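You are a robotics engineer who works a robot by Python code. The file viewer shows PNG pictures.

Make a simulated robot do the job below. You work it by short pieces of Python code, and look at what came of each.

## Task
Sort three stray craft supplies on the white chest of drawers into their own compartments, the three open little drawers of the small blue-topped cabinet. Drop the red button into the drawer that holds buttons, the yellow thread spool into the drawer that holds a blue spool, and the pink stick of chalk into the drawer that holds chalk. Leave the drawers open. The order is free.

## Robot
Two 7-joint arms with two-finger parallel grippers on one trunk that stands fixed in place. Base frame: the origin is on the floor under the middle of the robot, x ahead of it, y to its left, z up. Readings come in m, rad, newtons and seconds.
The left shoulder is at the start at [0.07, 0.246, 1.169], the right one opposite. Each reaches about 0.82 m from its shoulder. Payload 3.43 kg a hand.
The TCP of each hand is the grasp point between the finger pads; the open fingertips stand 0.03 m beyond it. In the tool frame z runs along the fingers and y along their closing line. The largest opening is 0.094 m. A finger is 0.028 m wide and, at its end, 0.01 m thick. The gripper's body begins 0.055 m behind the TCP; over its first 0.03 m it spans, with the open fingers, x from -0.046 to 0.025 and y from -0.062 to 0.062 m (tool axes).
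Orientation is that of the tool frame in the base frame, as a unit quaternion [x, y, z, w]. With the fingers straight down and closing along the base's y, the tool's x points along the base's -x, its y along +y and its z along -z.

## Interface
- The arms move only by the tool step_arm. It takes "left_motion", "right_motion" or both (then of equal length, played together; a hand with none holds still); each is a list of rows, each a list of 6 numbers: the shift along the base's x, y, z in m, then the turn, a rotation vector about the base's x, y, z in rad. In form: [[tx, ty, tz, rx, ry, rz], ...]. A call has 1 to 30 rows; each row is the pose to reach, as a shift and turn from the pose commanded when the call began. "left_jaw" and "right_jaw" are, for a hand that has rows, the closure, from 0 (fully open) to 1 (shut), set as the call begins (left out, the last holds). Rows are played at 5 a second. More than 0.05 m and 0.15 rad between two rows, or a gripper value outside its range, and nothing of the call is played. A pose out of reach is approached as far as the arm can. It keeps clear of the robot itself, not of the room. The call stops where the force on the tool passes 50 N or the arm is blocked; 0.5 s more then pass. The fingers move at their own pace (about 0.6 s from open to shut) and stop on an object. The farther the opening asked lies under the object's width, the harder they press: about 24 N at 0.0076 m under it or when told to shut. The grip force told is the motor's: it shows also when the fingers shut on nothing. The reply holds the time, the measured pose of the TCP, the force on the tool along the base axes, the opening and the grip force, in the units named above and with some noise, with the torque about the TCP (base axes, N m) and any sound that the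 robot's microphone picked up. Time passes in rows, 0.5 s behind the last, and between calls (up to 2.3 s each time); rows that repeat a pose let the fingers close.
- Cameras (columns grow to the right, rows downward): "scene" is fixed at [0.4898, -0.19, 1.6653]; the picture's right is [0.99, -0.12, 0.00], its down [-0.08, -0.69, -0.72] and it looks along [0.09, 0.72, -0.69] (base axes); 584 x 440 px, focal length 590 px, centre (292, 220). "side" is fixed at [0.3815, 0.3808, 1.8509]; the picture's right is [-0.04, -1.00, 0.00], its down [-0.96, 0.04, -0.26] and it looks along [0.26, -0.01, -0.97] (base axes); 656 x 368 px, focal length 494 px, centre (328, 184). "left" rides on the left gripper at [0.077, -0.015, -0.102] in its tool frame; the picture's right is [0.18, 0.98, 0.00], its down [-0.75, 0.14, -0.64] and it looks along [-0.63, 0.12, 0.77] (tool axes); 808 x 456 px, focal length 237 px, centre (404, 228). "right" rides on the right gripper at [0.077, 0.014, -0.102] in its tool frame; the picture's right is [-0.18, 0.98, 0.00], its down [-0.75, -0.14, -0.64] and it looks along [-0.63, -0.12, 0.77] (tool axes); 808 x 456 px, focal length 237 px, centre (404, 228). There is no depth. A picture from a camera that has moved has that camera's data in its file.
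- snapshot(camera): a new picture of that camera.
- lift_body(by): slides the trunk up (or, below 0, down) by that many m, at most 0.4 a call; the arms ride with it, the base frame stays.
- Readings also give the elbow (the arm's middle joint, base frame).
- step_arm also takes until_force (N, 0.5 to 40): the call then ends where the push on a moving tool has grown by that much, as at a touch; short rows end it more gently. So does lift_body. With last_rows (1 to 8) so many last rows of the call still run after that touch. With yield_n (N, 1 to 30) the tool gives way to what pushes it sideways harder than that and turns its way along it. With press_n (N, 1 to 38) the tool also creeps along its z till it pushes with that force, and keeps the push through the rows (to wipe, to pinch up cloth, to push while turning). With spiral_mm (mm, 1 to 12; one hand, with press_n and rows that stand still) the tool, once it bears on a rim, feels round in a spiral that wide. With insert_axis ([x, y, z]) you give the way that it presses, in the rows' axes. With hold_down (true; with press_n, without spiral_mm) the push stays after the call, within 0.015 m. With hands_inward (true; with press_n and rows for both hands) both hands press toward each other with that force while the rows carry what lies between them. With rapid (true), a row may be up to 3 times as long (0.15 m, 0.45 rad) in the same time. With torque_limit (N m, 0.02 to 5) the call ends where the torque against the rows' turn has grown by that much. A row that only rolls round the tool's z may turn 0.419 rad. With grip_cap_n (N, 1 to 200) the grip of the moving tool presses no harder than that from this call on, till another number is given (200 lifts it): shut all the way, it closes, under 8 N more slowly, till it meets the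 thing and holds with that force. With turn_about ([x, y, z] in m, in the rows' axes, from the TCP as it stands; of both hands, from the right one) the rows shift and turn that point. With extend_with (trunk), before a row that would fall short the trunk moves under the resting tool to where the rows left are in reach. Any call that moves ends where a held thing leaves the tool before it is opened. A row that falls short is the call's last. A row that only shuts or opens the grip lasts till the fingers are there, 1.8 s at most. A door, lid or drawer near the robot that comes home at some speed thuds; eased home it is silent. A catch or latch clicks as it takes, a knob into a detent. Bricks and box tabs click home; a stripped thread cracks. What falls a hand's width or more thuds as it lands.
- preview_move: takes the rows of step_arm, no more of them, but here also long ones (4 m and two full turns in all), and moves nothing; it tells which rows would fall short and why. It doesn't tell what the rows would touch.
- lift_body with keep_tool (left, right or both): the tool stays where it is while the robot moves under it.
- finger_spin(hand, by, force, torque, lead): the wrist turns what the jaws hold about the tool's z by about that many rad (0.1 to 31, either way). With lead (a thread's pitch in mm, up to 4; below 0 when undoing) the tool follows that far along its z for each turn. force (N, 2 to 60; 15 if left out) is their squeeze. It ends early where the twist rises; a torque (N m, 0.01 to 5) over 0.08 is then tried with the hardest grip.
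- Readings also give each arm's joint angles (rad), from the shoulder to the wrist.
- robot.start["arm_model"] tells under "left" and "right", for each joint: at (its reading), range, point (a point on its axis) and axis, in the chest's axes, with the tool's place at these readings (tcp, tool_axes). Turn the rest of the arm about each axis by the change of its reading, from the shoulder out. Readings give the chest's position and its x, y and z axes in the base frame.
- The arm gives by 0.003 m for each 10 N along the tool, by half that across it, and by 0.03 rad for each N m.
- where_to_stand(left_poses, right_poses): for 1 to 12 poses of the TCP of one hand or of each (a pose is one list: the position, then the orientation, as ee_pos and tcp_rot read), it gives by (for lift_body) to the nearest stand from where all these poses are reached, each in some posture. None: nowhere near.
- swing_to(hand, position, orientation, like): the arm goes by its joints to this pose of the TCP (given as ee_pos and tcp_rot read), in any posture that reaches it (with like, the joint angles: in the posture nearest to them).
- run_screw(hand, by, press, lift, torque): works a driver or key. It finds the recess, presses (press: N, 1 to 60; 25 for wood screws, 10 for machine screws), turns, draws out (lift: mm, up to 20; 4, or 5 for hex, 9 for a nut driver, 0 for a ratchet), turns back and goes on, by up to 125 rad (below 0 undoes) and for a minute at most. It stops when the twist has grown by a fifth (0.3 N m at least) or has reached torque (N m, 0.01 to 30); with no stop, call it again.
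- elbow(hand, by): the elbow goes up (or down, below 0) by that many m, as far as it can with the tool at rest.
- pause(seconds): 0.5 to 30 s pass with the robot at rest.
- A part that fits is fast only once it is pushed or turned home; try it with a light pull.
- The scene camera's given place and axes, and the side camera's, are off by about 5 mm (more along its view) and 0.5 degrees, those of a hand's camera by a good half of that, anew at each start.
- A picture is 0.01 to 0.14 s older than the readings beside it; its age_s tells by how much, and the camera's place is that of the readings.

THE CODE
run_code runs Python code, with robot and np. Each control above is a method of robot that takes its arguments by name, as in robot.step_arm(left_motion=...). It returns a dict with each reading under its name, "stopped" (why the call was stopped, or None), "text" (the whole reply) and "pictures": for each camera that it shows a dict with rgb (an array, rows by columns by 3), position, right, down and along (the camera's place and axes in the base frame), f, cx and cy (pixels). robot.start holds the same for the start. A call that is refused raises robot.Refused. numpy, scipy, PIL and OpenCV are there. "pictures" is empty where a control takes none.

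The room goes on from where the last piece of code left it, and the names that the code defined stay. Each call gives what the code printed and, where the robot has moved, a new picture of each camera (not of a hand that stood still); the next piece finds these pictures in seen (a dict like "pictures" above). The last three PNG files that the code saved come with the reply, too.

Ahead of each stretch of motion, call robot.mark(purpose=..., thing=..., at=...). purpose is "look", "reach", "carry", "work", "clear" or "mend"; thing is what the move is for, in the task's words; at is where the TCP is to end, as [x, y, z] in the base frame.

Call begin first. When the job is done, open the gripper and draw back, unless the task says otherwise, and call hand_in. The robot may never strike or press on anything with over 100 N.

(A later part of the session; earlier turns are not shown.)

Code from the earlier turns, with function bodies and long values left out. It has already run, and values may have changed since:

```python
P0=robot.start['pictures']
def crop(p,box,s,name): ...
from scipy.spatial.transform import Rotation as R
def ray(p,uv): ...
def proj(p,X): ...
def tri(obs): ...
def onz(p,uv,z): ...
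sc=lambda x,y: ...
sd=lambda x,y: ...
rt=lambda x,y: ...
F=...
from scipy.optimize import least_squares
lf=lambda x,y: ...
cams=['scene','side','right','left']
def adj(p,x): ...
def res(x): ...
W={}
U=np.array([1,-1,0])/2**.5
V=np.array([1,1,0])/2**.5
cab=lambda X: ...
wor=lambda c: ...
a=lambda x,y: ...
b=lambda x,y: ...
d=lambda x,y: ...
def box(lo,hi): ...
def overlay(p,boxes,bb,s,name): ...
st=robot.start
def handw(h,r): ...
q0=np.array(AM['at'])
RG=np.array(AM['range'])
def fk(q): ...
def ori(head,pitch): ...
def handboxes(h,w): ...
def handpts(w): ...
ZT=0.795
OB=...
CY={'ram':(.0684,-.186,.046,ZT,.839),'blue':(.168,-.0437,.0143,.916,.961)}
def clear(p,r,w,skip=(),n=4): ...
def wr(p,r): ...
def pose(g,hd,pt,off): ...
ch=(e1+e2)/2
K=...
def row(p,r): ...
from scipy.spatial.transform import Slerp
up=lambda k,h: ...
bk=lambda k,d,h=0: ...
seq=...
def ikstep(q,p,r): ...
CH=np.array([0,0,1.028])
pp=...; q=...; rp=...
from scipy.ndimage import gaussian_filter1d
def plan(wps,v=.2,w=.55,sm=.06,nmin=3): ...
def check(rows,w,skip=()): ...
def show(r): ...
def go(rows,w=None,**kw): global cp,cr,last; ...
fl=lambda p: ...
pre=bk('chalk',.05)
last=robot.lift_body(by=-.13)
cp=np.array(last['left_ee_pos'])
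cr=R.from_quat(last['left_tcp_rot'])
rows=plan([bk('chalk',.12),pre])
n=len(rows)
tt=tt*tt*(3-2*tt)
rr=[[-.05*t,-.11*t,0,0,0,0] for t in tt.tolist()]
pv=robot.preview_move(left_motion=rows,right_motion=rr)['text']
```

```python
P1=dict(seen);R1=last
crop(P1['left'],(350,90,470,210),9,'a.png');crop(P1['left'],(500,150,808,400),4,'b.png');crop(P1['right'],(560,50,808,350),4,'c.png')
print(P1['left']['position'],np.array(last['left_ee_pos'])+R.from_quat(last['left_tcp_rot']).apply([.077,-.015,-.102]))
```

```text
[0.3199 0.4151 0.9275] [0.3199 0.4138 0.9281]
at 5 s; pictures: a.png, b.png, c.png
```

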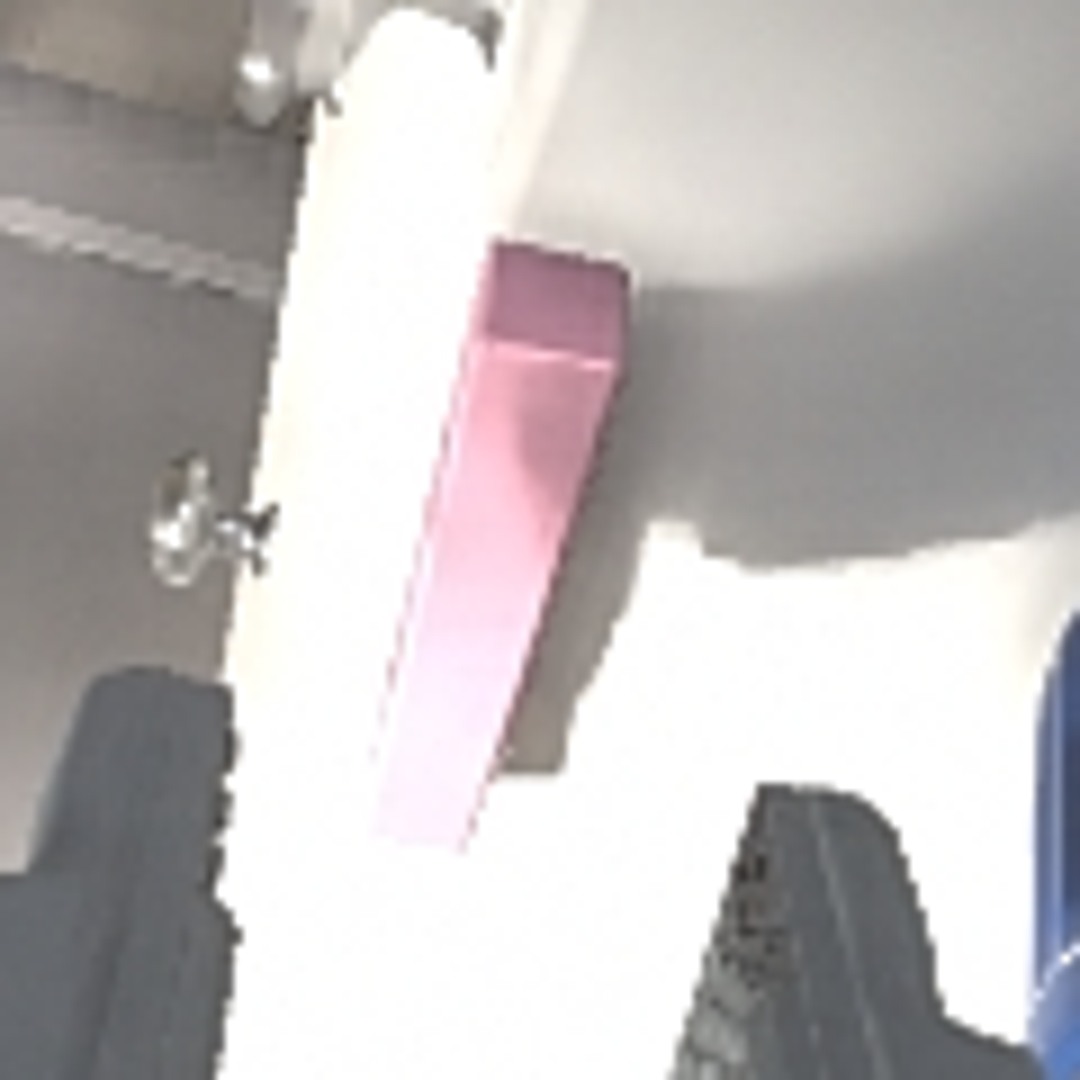

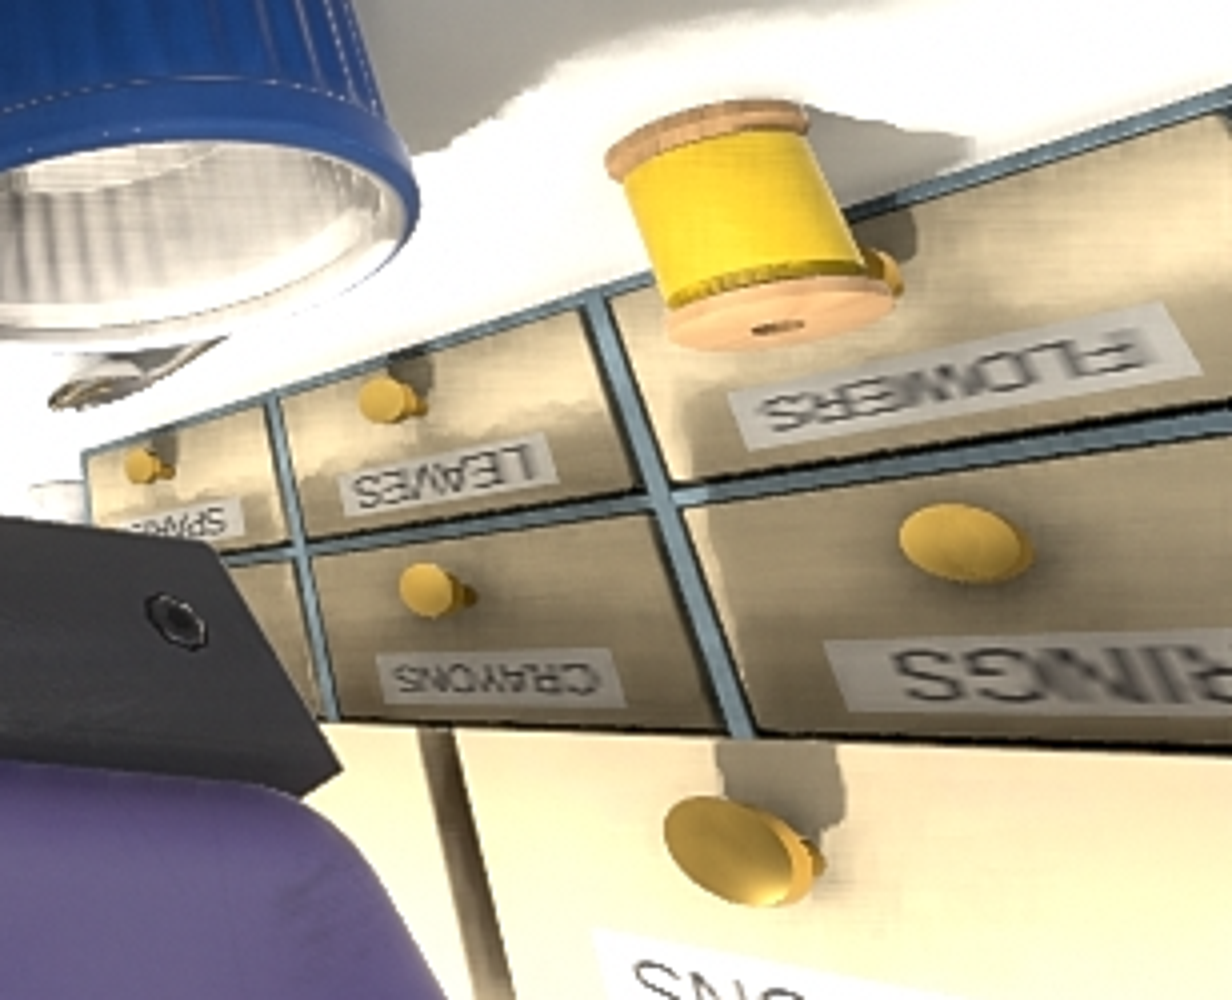

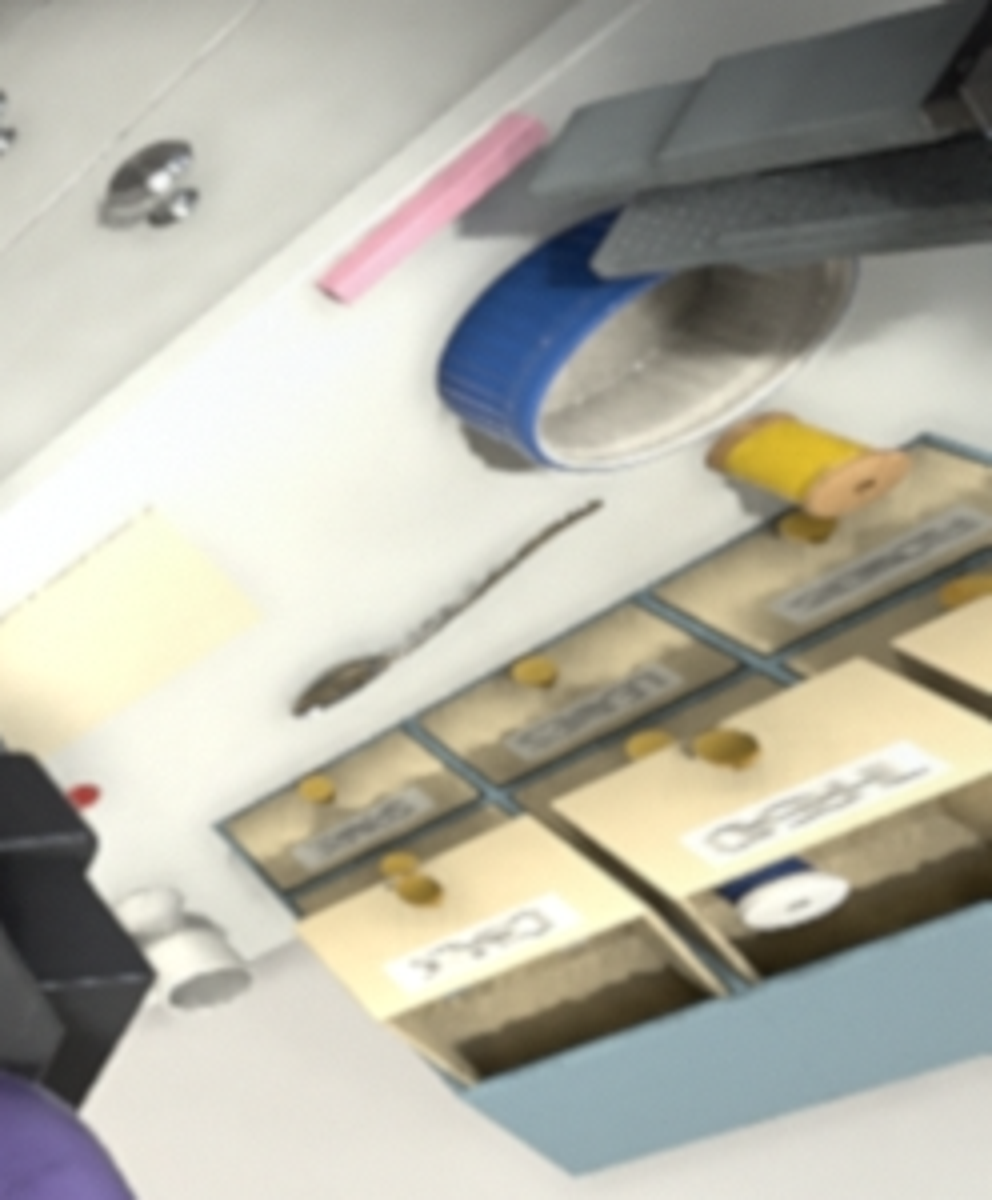

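```python
VW={c:(c,P0[c]) for c in cams};VW['l1']=('left',P1['left']);VW['r1']=('right',P1['right'])
la=lambda x,y:('l1',np.array([350+x/9,90+y/9]));lb=lambda x,y:('l1',np.array([500+x/4,150+y/4]));rc=lambda x,y:('r1',np.array([560+x/4,50+y/4]))
F['spooltop']+=[lb(778,327),rc(866,484)];F['button']+=[rc(84,796)];F['bluespooltop']+=[rc(798,905)]
F['paperBL']+=[rc(263,614)];F['paperFL']+=[rc(153,507)];F['spoonend']+=[rc(602,503)];F['cabFLbot']+=[rc(922,433)]
F['topFR']+=[rc(467,1092)];F['topBR']+=[rc(574,1177)];F['d3FR']+=[rc(387,1021)];F['knob2']+=[rc(727,746)];F['knob3']+=[rc(419,888)];F['knob1']+=[lb(737,851)]
F['chalkL']=[('side',np.array([330+280/24,262+850/24])),la(545,352),rc(543,128)]
F['chalkR']=[('side',np.array([330+735/24,262+228/24])),la(420,846),rc(339,296),('scene',np.array([60+1062/6,280+667/6]))]
F['kleaves']=[lb(381,399),rc(534,671)];F['kspare']=[lb(140,466),rc(317,789)];F['kcray']=[lb(424,590),rc(649,744)]
F['cabFRbot']=[lb(81,449),rc(214,824),sc(922,787)]
F['x1']=[lb(664,500),rc(769,667)];F['x2']=[lb(300,551),rc(499,801)]
def adjc(p,x):
    M=np.array([p['right'],p['down'],p['along']]).T
    return adj(p,np.r_[M@x[:3],M@x[3:]])
FIX=[]
flat=['paperBL','paperFL','paperBR','cabFLbot','cabFRbot']
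def bundle(verbose=True):
    global MX,CV,W
    names=list(F);vs=[v for v in VW if VW[v][0] in('left','right')];nv=len(vs)
    X0=np.array([tri([(VW[c][1],uv) for c,uv in F[k]])[0] for k in names])
    def mk(x): return {v:adjc(p,x[6*cams.index(c):6*cams.index(c)+6]+(x[24+6*vs.index(v):30+6*vs.index(v)] if v in vs else 0)) for v,(c,p) in VW.items()}
    def res(x):
        C=mk(x);X=x[24+6*nv:].reshape(-1,3);r=[]
        for k,Xk in zip(names,X):
            for c,uv in F[k]: r+=list((proj(C[c],Xk)-uv)/0.5)
        zz=np.array([X[names.index(k),2] for k in flat]);r+=list((zz-zz.mean())/.0007)
        for i,c in enumerate(cams):
            s=1 if i<2 else 0.55
            r+=list(x[6*i:6*i+3]/(np.array([.003,.003,.007])*s))+list(x[6*i+3:6*i+6]/(0.006*s))
        r+=list((x[24:24+6*nv].reshape(-1,6)/[.0007,.0007,.0007,.0015,.0015,.0015]).ravel())
        return np.array(r)
    s=least_squares(res,np.r_[np.zeros(24+6*nv),X0.ravel()],loss='soft_l1',x_scale=.001,max_nfev=60)
    MX=dict(zip(cams,s.x[:24].reshape(4,6)));CV=mk(s.x);print(MX)
    for k in names:
        W[k],e=tri([(CV[c],uv) for c,uv in F[k]])
        if verbose:print(k,W[k],cab(W[k])[:2],np.abs(e).max())
bundle()
Lc=adjc(P1['left'],MX['left'])
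tp=np.array(R1['left_ee_pos']);tr=R.from_quat(R1['left_tcp_rot'])
def toolcam(x=np.zeros(6)):
    p=P0['left'];r=R.from_quat(st['left_tcp_rot']).inv()
    return adjc(dict(position=[.077,-.0146,-.102],right=r.apply(p['right']),down=r.apply(p['down']),along=r.apply(p['along']),f=p['f'],cx=404,cy=228),x)
for x in(np.zeros(6),MX['left']): print(onz(toolcam(x),la(232,685)[1],.03),onz(toolcam(x),la(758,784)[1],.03))
print([onz(CV['l1'],la(562,253)[1],z) for z in(.793,.795,.797)])
```

```text
{'scene': array([ 0.0002,  0.0012,  0.0154, -0.0058,  0.0048,  0.0028]), 'side': array([ 0.0002,  0.0003,  0.003 , -0.0032, -0.0022,  0.0007]), 'right': array([-0.0005,  0.0001, -0.0057, -0.0002, -0.003 ,  0.0001]), 'left': array([ 0.0003,  0.0003, -0.0012,  0.0006,  0.0042, -0.0006])}
button [0.7475 0.2967 0.8033] [ 0.3233 -0.0902] 0.5
spooltop [0.5682 0.5176 0.8442] [ 0.0404 -0.0607] 0.6
bluespooltop [0.6657 0.4391 0.9649] [ 0.1648 -0.0473] 0.6
blackbutton [0.5901 0.5587 0.9239] [ 0.0268 -0.0162] 0.4
topFL [0.5784 0.5874 0.9735] [-0.0018 -0.0042] 1.0
topFR [0.7869 0.3809 0.9707] [ 0.2917 -0.0028] 0.5
topBL [0.6753 0.6858 0.9742] [-0.0028  0.1339] 0.6
topBR [0.8849 0.4768 0.9719] [0.2932 0.1343] 0.5
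d1FL [0.5187 0.5216 0.9669] [ 0.0026 -0.0929] 0.7
d1FR [0.5819 0.4594 0.9649] [ 0.0913 -0.0922] 0.7
d2FL [0.5854 0.4522 0.9664] [ 0.0988 -0.0948] 1.5
d2FR [0.6502 0.3893 0.966 ] [ 0.1891 -0.0935] 0.6
d3FL [0.656  0.3839 0.9657] [ 0.197  -0.0931] 0.6
d3FR [0.7198 0.3207 0.9676] [ 0.2868 -0.0927] 0.6
knob1 [0.5401 0.481  0.9331] [ 0.0464 -0.1065] 0.7
knob2 [0.6099 0.4117 0.9325] [ 0.1448 -0.1061] 0.6
knob3 [0.6796 0.3421 0.9319] [ 0.2432 -0.106 ] 0.8
paperBL [0.6297 0.3495 0.8022] [ 0.2027 -0.1361] 0.6
paperFL [0.5565 0.2762 0.8003] [ 0.2028 -0.2397] 0.6
paperBR [0.7323 0.2447 0.8024] [ 0.3494 -0.1377] 0.3
spoonend [0.5892 0.4716 0.8037] [ 0.0877 -0.0784] 0.4
chalkR [0.4677 0.3114 0.8098] [ 0.1151 -0.2776] 0.9
d1FLbot [0.5177 0.5212 0.9191] [ 0.0021 -0.0939] 0.6
tablecorner [0.3496 0.4146 0.7958] [-0.0414 -0.2881] 0.4
tableBL [0.6625 0.7287 0.8027] [-0.0422  0.1552] 0.0
chalkL [0.4176 0.3534 0.8107] [ 0.05   -0.2833] 0.7
bb1 [0.5615 0.5307 0.9244] [ 0.0264 -0.0562] 0.2
bb2 [0.59   0.502  0.9223] [ 0.0668 -0.0564] 0.1
cabFLbot [0.58   0.591  0.8011] [-0.0032 -0.0005] 0.5
kleaves [0.6731 0.474  0.8211] [ 0.1454 -0.0174] 0.0
kspare [0.7425 0.405  0.8214] [ 0.2433 -0.0171] 0.1
kcray [0.6713 0.4728 0.8774] [ 0.1449 -0.0196] 0.7
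cabFRbot [0.788 0.381 0.801] [ 0.2924 -0.0019] 0.2
x1 [0.6497 0.5208 0.8592] [ 0.0957 -0.0008] 0.7
x2 [0.7207 0.4508 0.8594] [ 0.1955 -0.0001] 0.5
[ 0.0127 -0.0195  0.03  ] [0.0121 0.0167 0.03  ]
[ 0.0129 -0.0187  0.03  ] [0.0124 0.0177 0.03  ]
[array([0.4236, 0.3498, 0.793 ]), array([0.4221, 0.3507, 0.795 ]), array([0.4205, 0.3517, 0.797 ])]
at 5 s; pictures: none, as the robot has not moved
```

```python
ZT=.801
# shift the obstacle model to the refined fit
sh=np.array([-.003,-.003,.005])
OB={k:(np.array(lo)+sh,np.array(hi)+sh) for k,(lo,hi) in OB.items()};OB['cab'][0][1]=-.003
CY={k:(u+sh[0],v+sh[1],r_,z0+sh[2],z1+sh[2]) for k,(u,v,r_,z0,z1) in CY.items()}
ch=(W['chalkL']+W['chalkR'])/2
cp=np.array(last['left_ee_pos'])+[0,.001,0]
r=ori(-40,62);hdv=np.array([np.cos(np.radians(-40)),np.sin(np.radians(-40)),0])
pg=np.array([ch[0],ch[1],ZT-.003])-.006*hdv-r.apply([.013,0,.03])
robot.mark(purpose='reach',thing='pink stick of chalk',at=fl(pg+[0,0,.003]))
rows=plan([(pg+[0,0,.01],r),(pg,r)],v=.06);print(len(rows),pg)
go(rows,until_force=3);print(last['text']);print('corner',cp+cr.apply([.014,0,.03]))
```

```text
6 [0.4361 0.3379 0.8306]
{'stopped': "stopped in row 6 (left hand): the force on the tool changed by as much as was asked; the commanded pose now lies on the row's line, as far along as the tool got", 'clock': 7.7, 'left_ee_pos': [0.4375, 0.339, 0.8325], 'left_contact_force': [0.1, 0.5, -0.1], 'left_gripper_width': 0.0345, 'left_finger_force': 0.0, 'left_elbow': [0.2312, 0.2641, 1.2802], 'chest position': [-0.0003, -0.0009, 1.0388]} []
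err mm [0. 0. 0.] deg [0. 0. 0.]
clock: 7.7
left_ee_pos: [0.4375, 0.339, 0.8325]
left_tcp_rot: [0.33, 0.913, -0.082, 0.226]
left_contact_force: [0.1, 0.5, -0.1]
left_wrist_torque: [-0.01, -0.01, 0.01]
left_gripper_width: 0.0345
left_finger_force: 0.0
left_joint angles: [2.635, 0.012, -0.489, 2.21, 1.497, -0.796, -2.035]
left_elbow: [0.2312, 0.2641, 1.2802]
right_ee_pos: [0.3685, -0.046, 1.0856]
right_tcp_rot: [-0.001, 1.0, 0.001, -0.001]
right_contact_force: [-0.2, 0.0, 0.0]
right_wrist_torque: [0.0, -0.01, -0.01]
right_gripper_width: 0.0939
right_finger_force: 0.0
right_joint angles: [2.484, 0.483, 1.314, 1.82, 1.758, 1.939, -2.534]
right_elbow: [0.2401, -0.3551, 1.2479]
left joints allow a turn about the tool's z of: [2.269, -5.061]
trunk travel left (down, up): [-0.618, 0.222]
chest position: [-0.0003, -0.0009, 1.0388]
chest axes: [[1.0, 0.0, 0.0001], [0.0, 1.0, 0.0001], [-0.0001, -0.0001, 1.0]]
stopped in row 6 (left hand): the force on the tool changed by as much as was asked; the commanded pose now lies on the row's line, as far along as the tool got
corner [0.4387 0.338  0.7994]
at 8 s; pictures: scene, left, side
```

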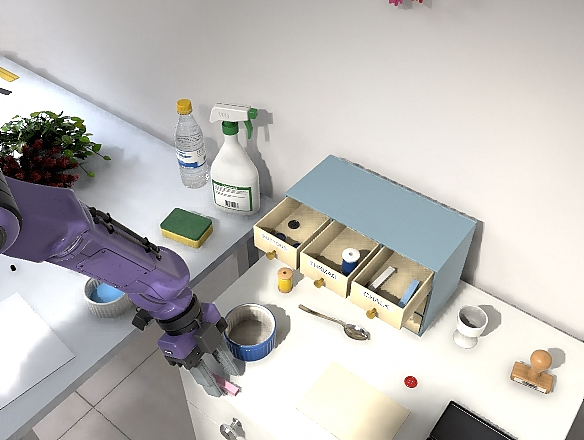

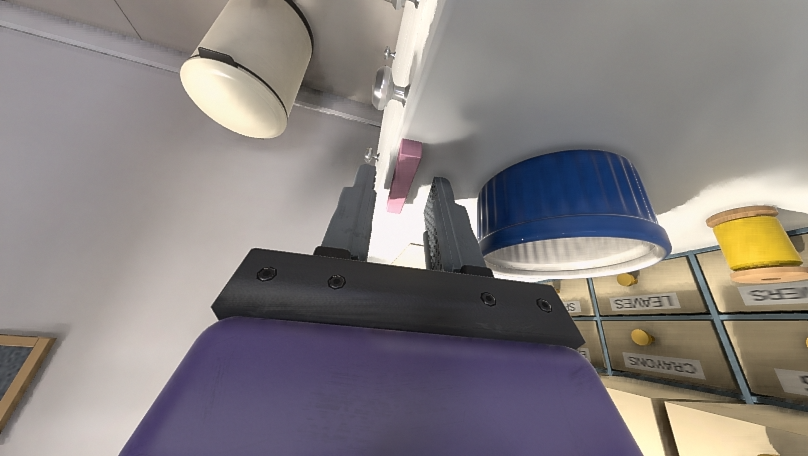

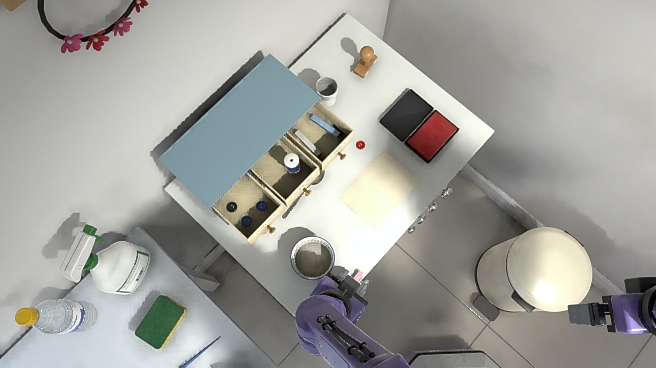

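```python
P2=dict(seen);R2=last
S,D=CV['scene'],CV['side']
for n,xy in dict(w1=(586,366),w2=(676,455),b1=(650,308),b2=(755,377)).items(): print(n,cab(onz(D,sd(*xy)[1],.931)))
go([[0,0,.0005,0,0,0]]*3,0,grip_cap_n=12)
chT=cr.inv().apply(np.array([ch[0],ch[1],.805])-cp);chT[1]=0;print(chT)
if .005<last['left_gripper_width']<.013:
    r=ori(45,62);pd=wor([.243,-.048,.931])-r.apply(chT)
    robot.mark(purpose='carry',thing='pink stick of chalk',at=fl(pd))
    rows=plan([(cp+[0,0,.08],ori(-36,62)),(np.array([.59,.33,1.03]),ori(25,62)),(pd+[-.008,-.008,.065],r)],v=.2,w=.6)
    pv=robot.preview_move(left_motion=rows)['text'];print(len(rows),pv,check(rows[1:],.01),clear(pd,r,.02))
    if pv.startswith('every') and check(rows[1:],.01)[0][0][0]>8: go(rows)
```

```text
w1 [ 0.22  -0.003  0.931]
w2 [ 0.2164 -0.0672  0.931 ]
b1 [ 0.2639 -0.0051  0.931 ]
b2 [ 0.2724 -0.0682  0.931 ]
{'stopped': None, 'clock': 9.4, 'left_ee_pos': [0.4365, 0.3387, 0.834], 'left_contact_force': [0.0, -0.2, 0.5], 'left_gripper_width': 0.01, 'left_finger_force': 11.0, 'left_elbow': [0.231, 0.2654, 1.2818], 'chest position': [-0.0001, -0.0008, 1.0389]} []
err mm [-1.  -0.3  1. ] deg [0. 0. 0.]
[0.0058 0.     0.0286]
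16 left hand would fall short: row 11 (row 11: the arm would meet the robot's body; short by 0.021 m and 0.122 rad; another posture of the arm reaches the last pose; with extend_with the robot looks for a place from which the rows are in reach) [((26.5, 'd2F', 'tip-1'), 13), ((28.6, 'd2F', 'tip1'), 12), ((29.2, 'ram', 'tip1'), 0)] [(4.9, 'd2B', 'tip1'), (11.4, 'd2F', 'fin1'), (17.0, 'd2L', 'fin1'), (18.0, 'd2R', 'fin-1')]
at 9 s; pictures: scene, left, side
```

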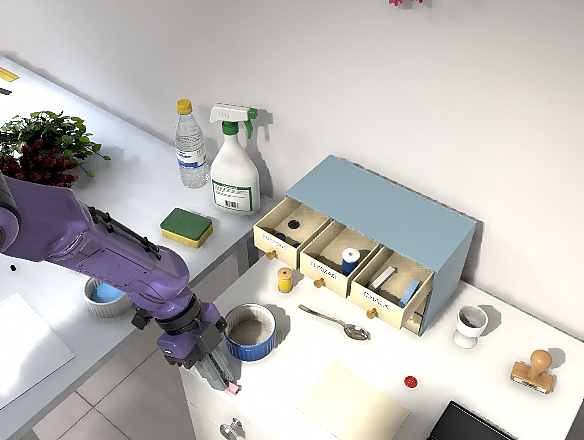

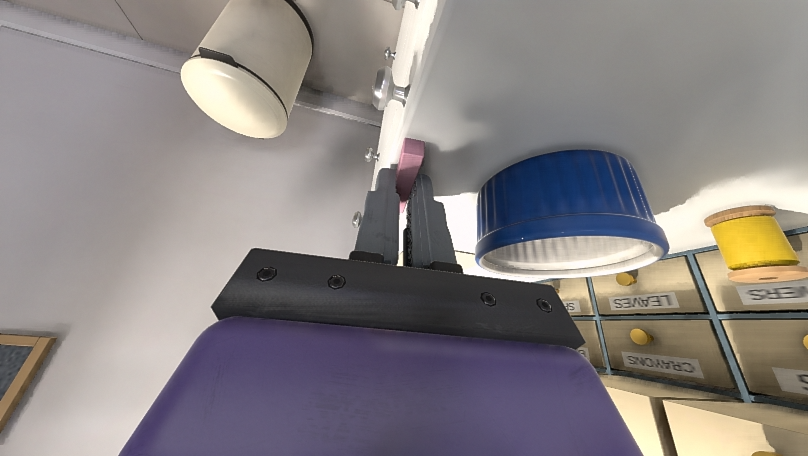

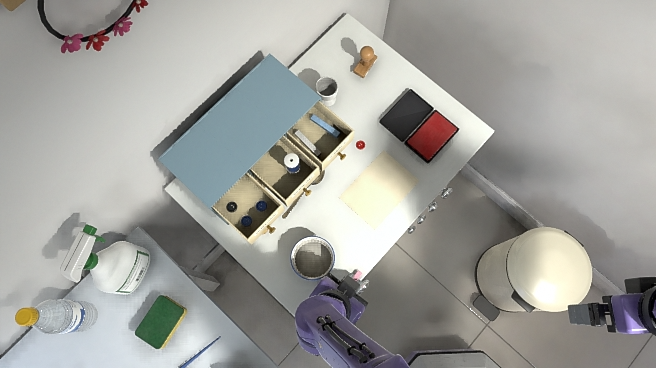

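```python
cand={}
for i,(mid,hd) in enumerate([([.6,.36,1.03],0),([.6,.37,1.035],10),([.58,.38,1.035],-10),([.6,.35,1.03],15)]):
    rows=plan([(cp+[0,0,.08],ori(-38,62)),(np.array(mid),ori(hd,62)),(pd+[-.004,-.004,.065],r)],v=.2,w=.6);cand[i]=rows
    print(i,len(rows),robot.preview_move(left_motion=rows)['text'],check(rows[1:],.01))
K['btn']=pose([W['button'][0],W['button'][1],.80],45,57,[.013,0,.03])
print(robot.preview_move(left_motion=cand[0]+[row(pd,r),row(pd+[0,0,.07],r),row(*bk('btn',.13,.085)),row(*bk('btn',.13)),row(*bk('btn',.05)),row(*K['btn'])])['text'])
```

```text
0 16 every row is in reach [((25.9, 'd2F', 'tip-1'), 11), ((27.0, 'd2F', 'tip1'), 10), ((27.7, 'd2F', 'tip-1'), 12)]
1 16 every row is in reach [((28.0, 'd2F', 'tip-1'), 12), ((28.6, 'd2F', 'tip1'), 11), ((28.6, 'ram', 'tip1'), 0)]
2 17 every row is in reach [((26.9, 'd2L', 'tip1'), 12), ((27.9, 'ram', 'tip1'), 0), ((28.2, 'd1F', 'tip1'), 11)]
3 16 every row is in reach [((25.6, 'd2F', 'tip-1'), 12), ((28.4, 'd2F', 'tip1'), 11), ((28.9, 'ram', 'tip1'), 0)]
left hand would fall short: row 19 (row 19: the arm would meet the robot's body; short by 0.057 m and 0.035 rad; another posture of the arm reaches the last pose; with extend_with the robot looks for a place from which the rows are in reach)
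at 9 s; pictures: scene, side
```

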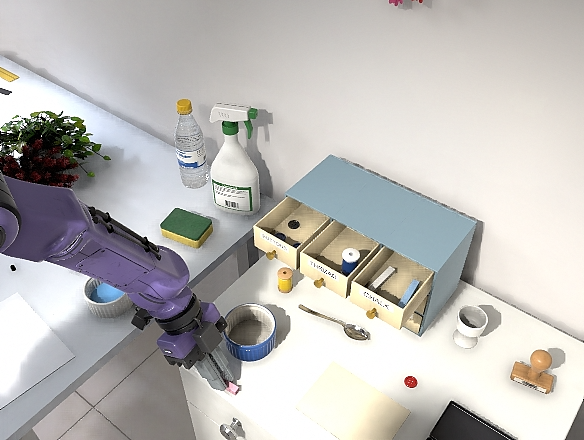

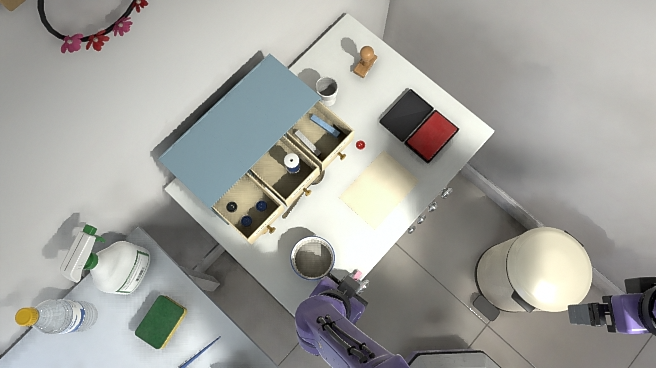

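```python
def ptclear(Q):
    Q=cab(Q);out=[]
    for k,(lo,hi) in OB.items():
        d=np.maximum(np.array(lo)-Q,Q-np.array(hi));out.append((round(1000*float((np.linalg.norm(np.maximum(d,0),axis=1)+np.minimum(d.max(1),0)).min()),1),k))
    return min(out)
chP=chT+np.linspace(-.034,.034,9)[:,None]*cr.inv().apply(hdv)
rows=cand[1];cl=[ptclear(cp+x[:3]+(R.from_rotvec(x[3:])*cr).apply(chP)) for x in rows];print(cl)
if min(cl[1:])[0]>18: go(rows)
```

```text
[(20.4, 'table'), (50.2, 'table'), (81.5, 'table'), (103.8, 'table'), (111.9, 'k1'), (88.2, 'k1'), (67.4, 'k1'), (56.5, 'k1'), (42.5, 'd1F'), (36.9, 'd1F'), (37.0, 'd2F'), (35.8, 'd2F'), (33.7, 'd2F'), (31.5, 'd2F'), (29.7, 'd2F'), (27.7, 'cab')]
{'stopped': None, 'clock': 13.3, 'left_ee_pos': [0.7111, 0.3722, 1.026], 'left_contact_force': [0.1, -0.3, -0.8], 'left_gripper_width': 0.01, 'left_finger_force': 11.2, 'left_elbow': [0.3238, 0.2196, 1.1759], 'chest position': [-0.0001, -0.0007, 1.0385]} []
err mm [ 0.4736 -1.2725  2.0251] deg [-0.0434 -0.3312 -0.0808]
at 13 s; pictures: scene, left, side
```

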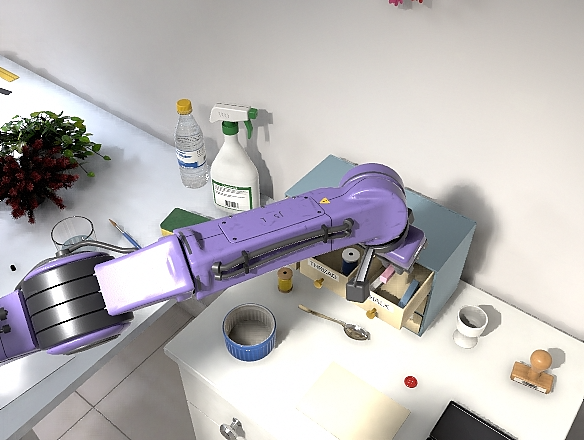

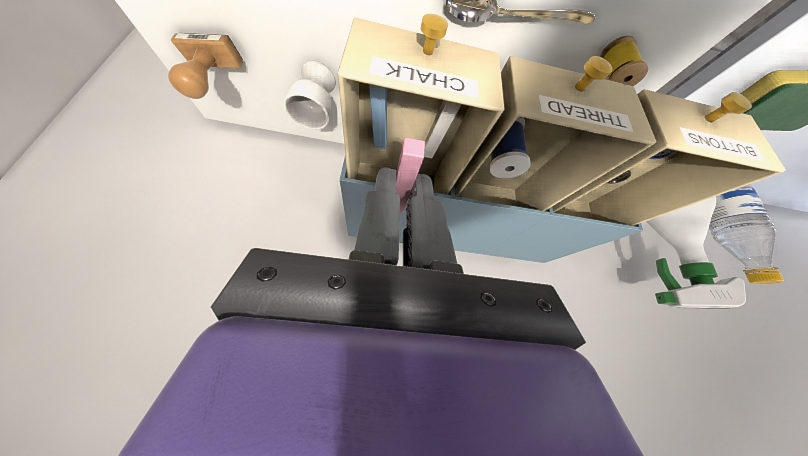

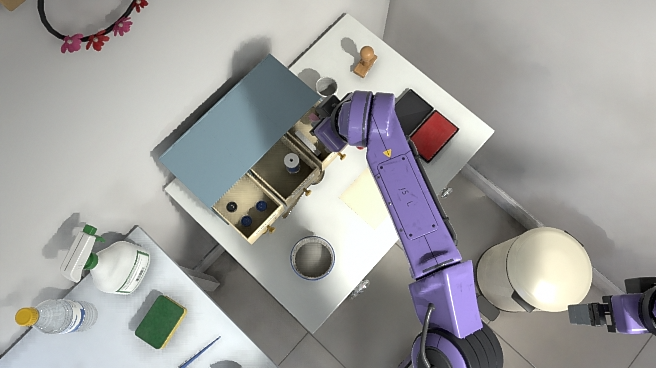

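```python
P3=dict(seen);R3=last
crop(P3['left'],(320,0,580,230),5,'a.png');crop(P3['left'],(540,20,808,250),5,'b.png');crop(P2['left'],(350,110,470,230),8,'c.png')
L3=adjc(P3['left'],MX['left'])
for k in('d3FR','d3FL','d2FR','topFR','bluespooltop','knob3'):print(k,(proj(L3,W[k])-[320,0])*5)
for k in('d2FL','d1FR','d1FL','topFL','spooltop','spoonend'):print(k,(proj(L3,W[k])-[540,20])*5)
```

```text
d3FR [ 84.9026 387.9393]
d3FL [919.4977 553.9788]
d2FR [988.422  567.5515]
topFR [102.5106 898.2264]
bluespooltop [950.6235 845.016 ]
knob3 [557.3511 131.2431]
d2FL [602.1783 615.42  ]
d1FR [626.2067 632.6588]
d1FL [1221.7497  768.7538]
topFL [ 515.9019 1059.3573]
spooltop [449.1472 292.2692]
spoonend [265.6658  -4.6175]
at 13 s; pictures: a.png, b.png, c.png
```

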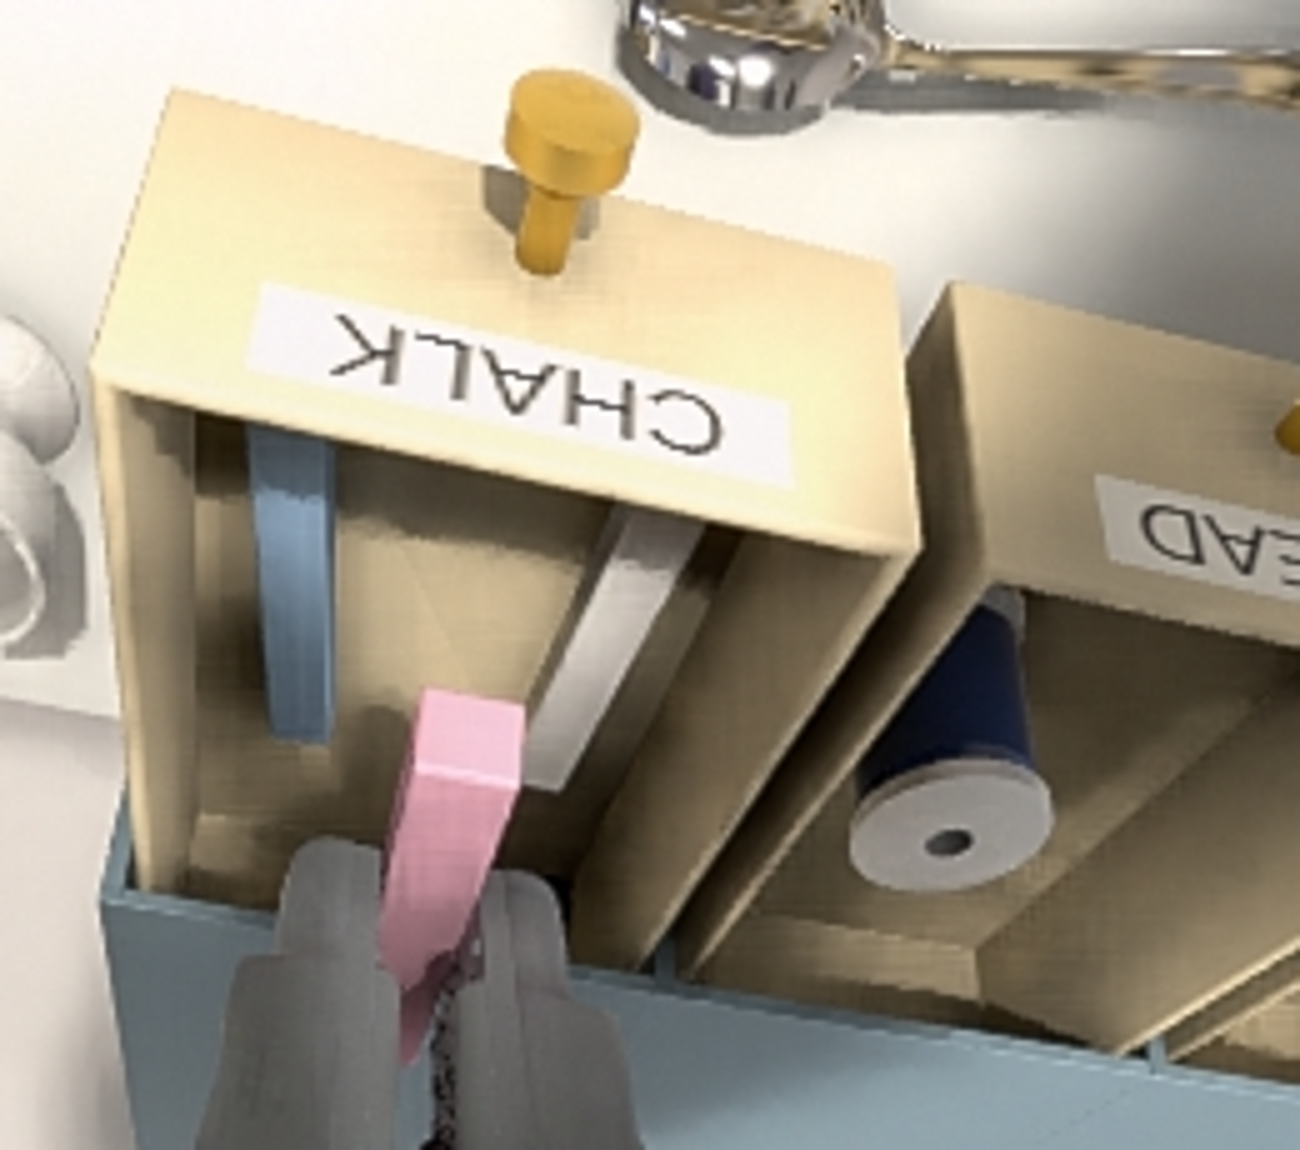

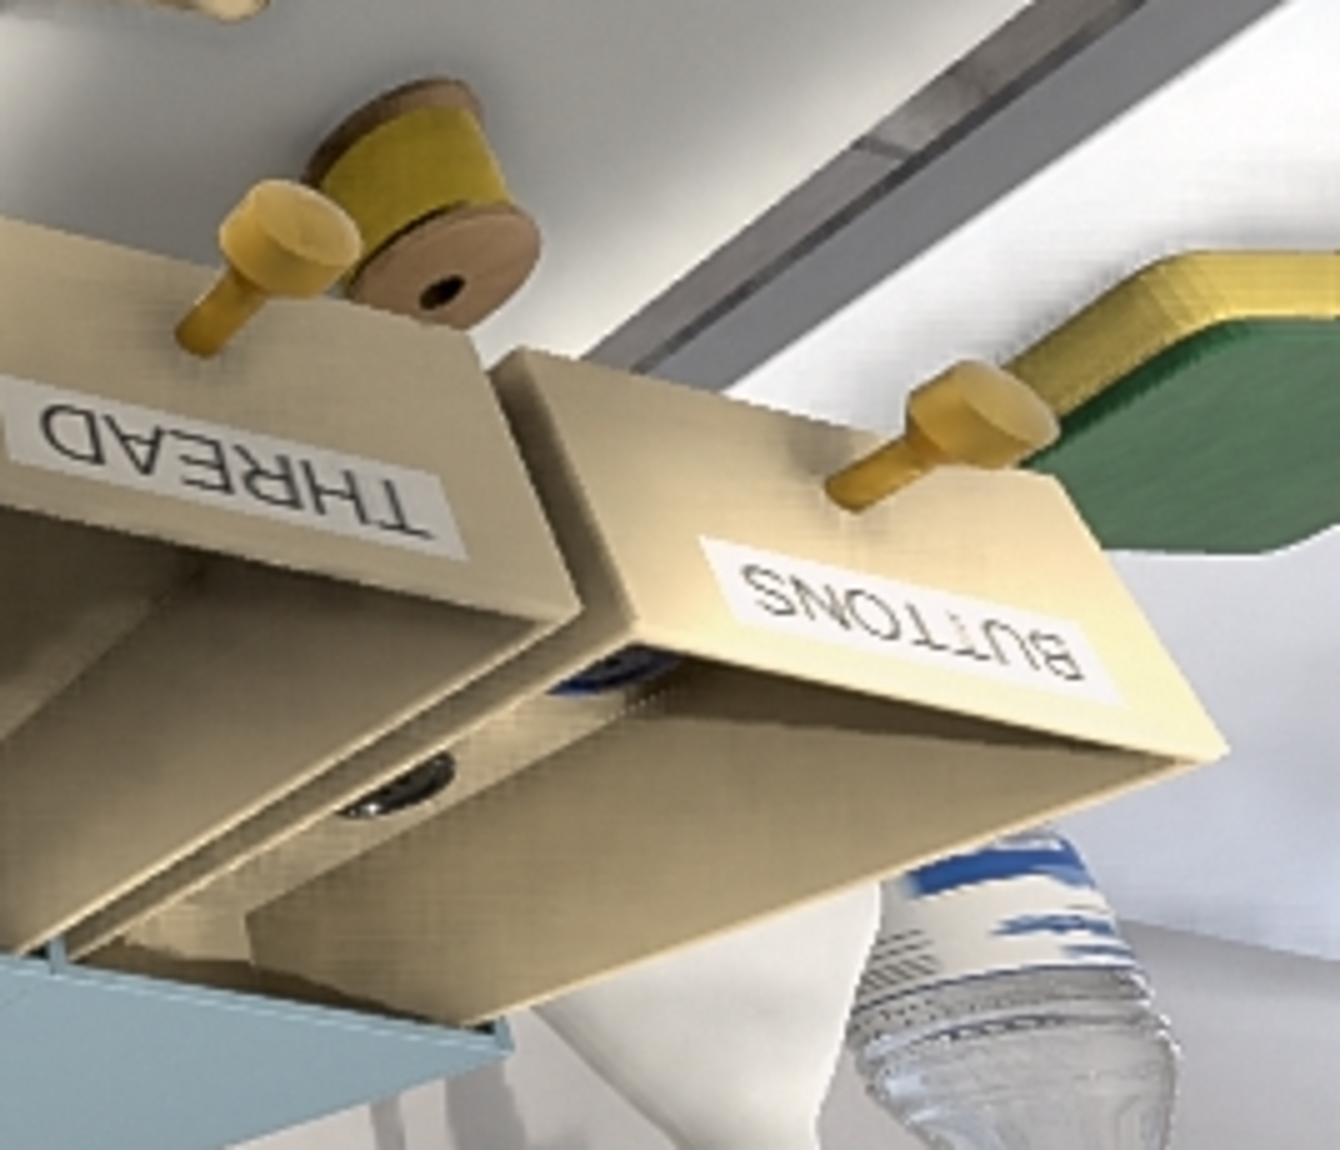

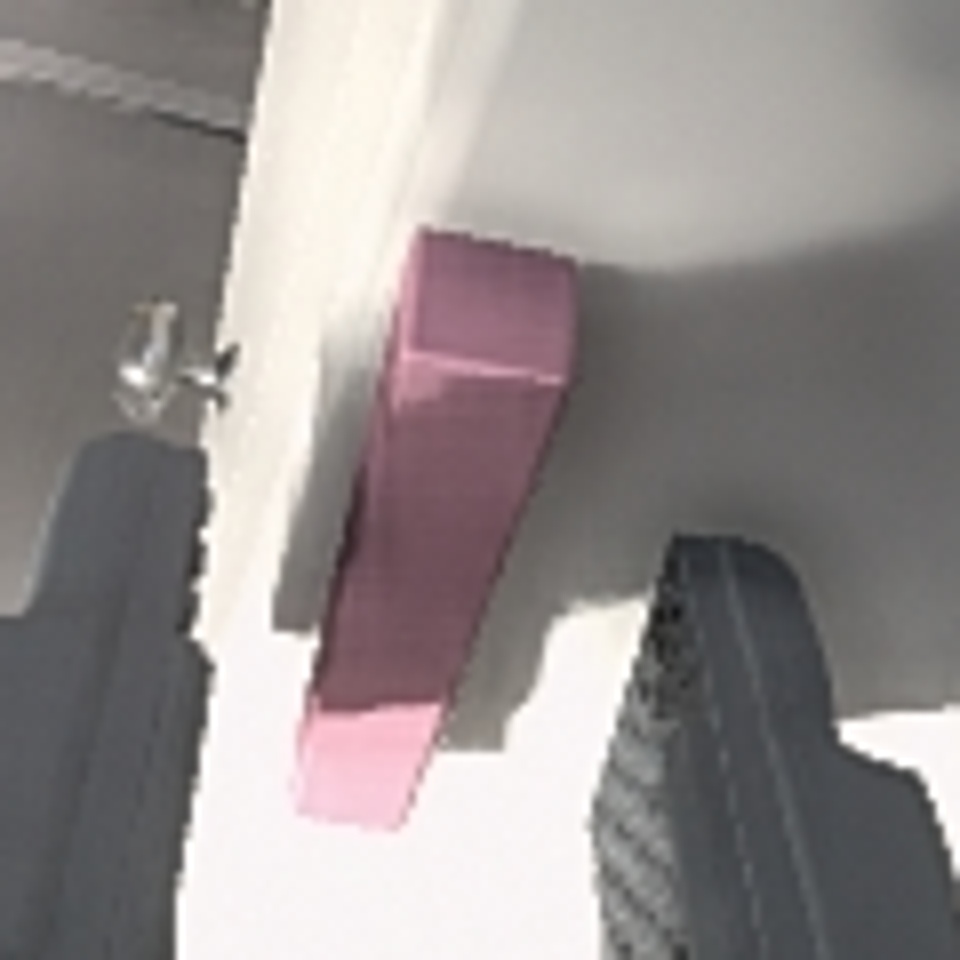

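```python
L2=adjc(P2['left'],MX['left'])
n_=onz(L2,(350+497/8,110+245/8),.80);f_=onz(L2,(350+348/8,110+822/8),.81);print(n_,f_,(n_+f_)/2,ch)
cp=cp+.6*(np.array(last['left_ee_pos'])-cp)
pd=wor([.2437,-.0475,.932])-r.apply(chT)
rows=plan([(pd+[0,0,.045],r),(pd,r)],v=.09)
cl=[ptclear(cp+x[:3]+(R.from_rotvec(x[3:])*cr).apply(chP)) for x in rows];print(cl,check(rows,.01))
if np.linalg.norm(((n_+f_)/2-ch)[:2])<.004:
    go(rows)
    if not last['stopped'] and np.linalg.norm(last['left_contact_force'])<3:
        robot.mark(purpose='clear',thing='pink stick of chalk',at=fl(pd+[0,0,.06]))
        go([[0]*6],.018)
```

```text
[0.4162 0.3537 0.8   ] [0.4657 0.3122 0.81  ] [0.441  0.3329 0.805 ] [0.4427 0.3324 0.8102]
[(23.2, 'cab'), (13.1, 'cab'), (8.5, 'd2F'), (8.5, 'd2F'), (8.5, 'd2F'), (8.5, 'd2F')] [((5.9, 'd2B', 'tip1'), 5), ((11.9, 'd2B', 'tip1'), 4), ((20.5, 'd2F', 'fin-1'), 3)]
{'stopped': None, 'clock': 14.9, 'left_ee_pos': [0.7143, 0.3785, 0.9593], 'left_contact_force': [-0.1, -0.4, 0.2], 'left_gripper_width': 0.01, 'left_finger_force': 10.2, 'left_elbow': [0.3306, 0.2128, 1.1579], 'chest position': [0.0, -0.0007, 1.0385]} []
err mm [-1.1749  1.169  -0.6749] deg [-0.2163 -0.132  -0.2305]
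{'stopped': None, 'clock': 15.3, 'left_ee_pos': [0.7145, 0.3774, 0.9611], 'left_contact_force': [-0.2, 0.4, -0.4], 'left_gripper_width': 0.0182, 'left_finger_force': 0.1, 'left_elbow': [0.3332, 0.2151, 1.1619], 'chest position': [-0.0001, -0.0008, 1.0385]} []
err mm [-0.9749  0.069   1.1251] deg [-0.2163 -0.132  -0.2305]
at 15 s; pictures: scene, left, side
```

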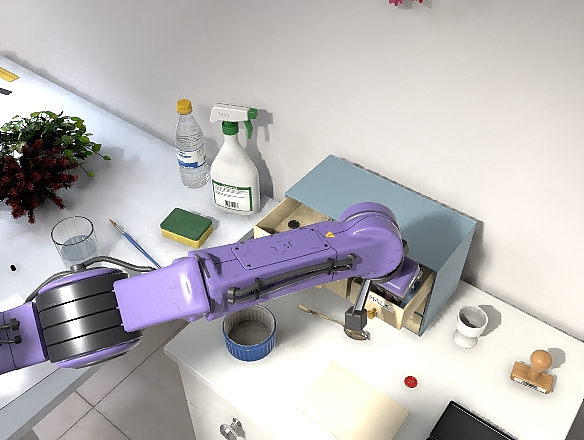

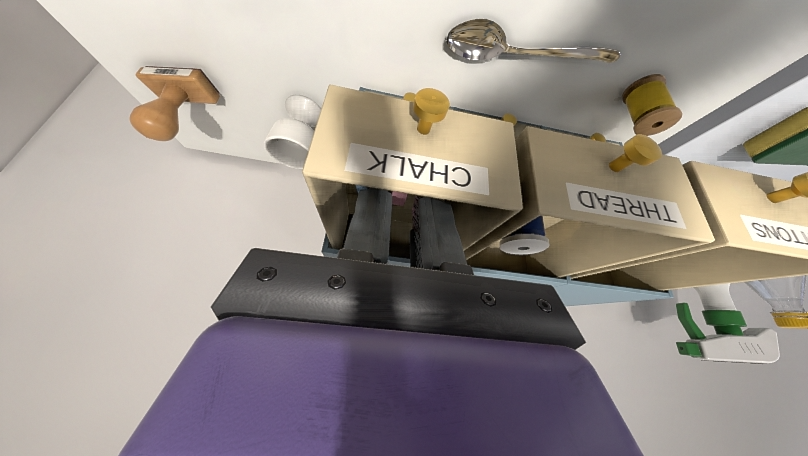

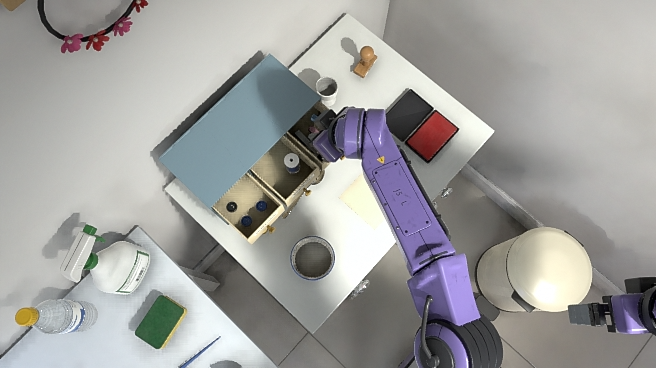

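```python
bt=np.array([W['button'][0],W['button'][1],.80])
for hd,pt in((45,57),(45,60),(42,60),(48,62)):
    K['btn']=pose(bt,hd,pt,[.012,0,.031]);rb=K['btn'][1];pre=bk('btn',.045)
    rows=plan([(cp+[0,0,.066],r),(np.r_[pre[0][:2],1.022]-.012*U,rb),pre],v=.17,sm=.05);cand[hd,pt]=rows
    print(hd,pt,wr(*K['btn']),clear(*K['btn'],.036,('table',),2),len(rows),robot.preview_move(left_motion=rows+[row(*K['btn'])])['text'],check(rows,.02))
```

```text
45 57 (0.6, 0.992) [(10.5, 'd2F', 'pack'), (10.8, 'd2B', 'pack')] 11 every row is in reach [((6.0, 'd2F', 'tip1'), 6), ((8.6, 'd2F', 'tip1'), 7), ((14.8, 'd2F', 'fin1'), 8)]
45 60 (0.607, 0.997) [(10.3, 'd2B', 'pack'), (10.3, 'd2F', 'pack')] 11 every row is in reach [((6.0, 'd2F', 'tip1'), 6), ((8.6, 'd2F', 'tip1'), 7), ((11.4, 'd2F', 'fin1'), 8)]
42 60 (0.603, 0.997) [(10.1, 'd2F', 'pack'), (10.2, 'd2R', 'pack')] 11 every row is in reach [((5.8, 'd2F', 'tip1'), 6), ((8.4, 'd2F', 'tip1'), 7), ((9.9, 'd2F', 'fin1'), 8)]
48 62 (0.615, 1.001) [(10.1, 'd2B', 'pack'), (10.1, 'd2R', 'pack')] 11 every row is in reach [((5.9, 'd2F', 'tip1'), 6), ((8.5, 'd2R', 'tip1'), 7), ((10.6, 'd2F', 'fin1'), 8)]
at 15 s; pictures: scene, side
```

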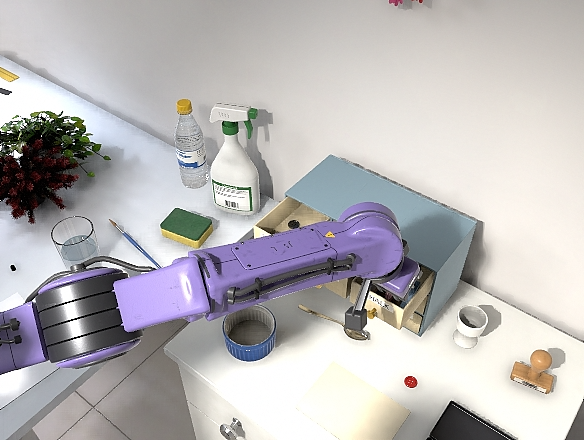

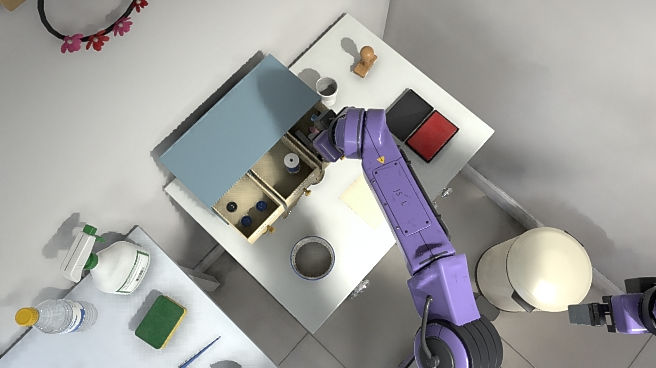

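```python
K['btn']=pose(bt,45,60,[.012,0,.031]);rb=K['btn'][1];pre=bk('btn',.035)
go(plan([(cp+[0,0,.062]-.008*V,r)],v=.17));crop(last['pictures']['left'],(320,0,580,230),3,'a.png') if 'left' in last['pictures'] else None
robot.mark(purpose='reach',thing='red button',at=fl(K['btn'][0]))
rows=plan([(np.r_[pre[0][:2],1.022]+.008*U-.025*V,rb),(np.r_[pre[0][:2],.90]+.004*U-.022*V,rb),pre],v=.17,sm=.06)
pv=robot.preview_move(left_motion=rows+[row(*K['btn'])])['text'];c_=check(rows,.04);print(pv,c_)
if pv.startswith('every') and c_[0][0][0]>12: go(rows,.038)
```

```text
{'stopped': None, 'clock': 16.6, 'left_ee_pos': [0.7085, 0.3712, 1.0247], 'left_contact_force': [0.4, 0.5, -0.1], 'left_gripper_width': 0.0182, 'left_finger_force': 0.0, 'left_elbow': [0.3208, 0.2172, 1.1817], 'chest position': [-0.0003, -0.0009, 1.0385]} []
err mm [-1.318  -0.4742  2.7251] deg [-0.1055 -0.3269 -0.3544]
every row is in reach [((16.8, 'd2F', 'pack'), 9), ((18.3, 'd2F', 'tip1'), 6), ((18.4, 'd2F', 'tip1'), 5)]
{'stopped': None, 'clock': 19.1, 'left_ee_pos': [0.7312, 0.2802, 0.8622], 'left_contact_force': [-0.4, 0.1, -0.1], 'left_gripper_width': 0.0382, 'left_finger_force': 0.1, 'left_elbow': [0.3442, 0.1927, 1.1253], 'chest position': [-0.0001, -0.0008, 1.0384]} []
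err mm [-0.2994 -0.5154 -0.9577] deg [ 0.1396 -0.3003 -0.0829]
at 19 s; pictures: scene, left, side
```

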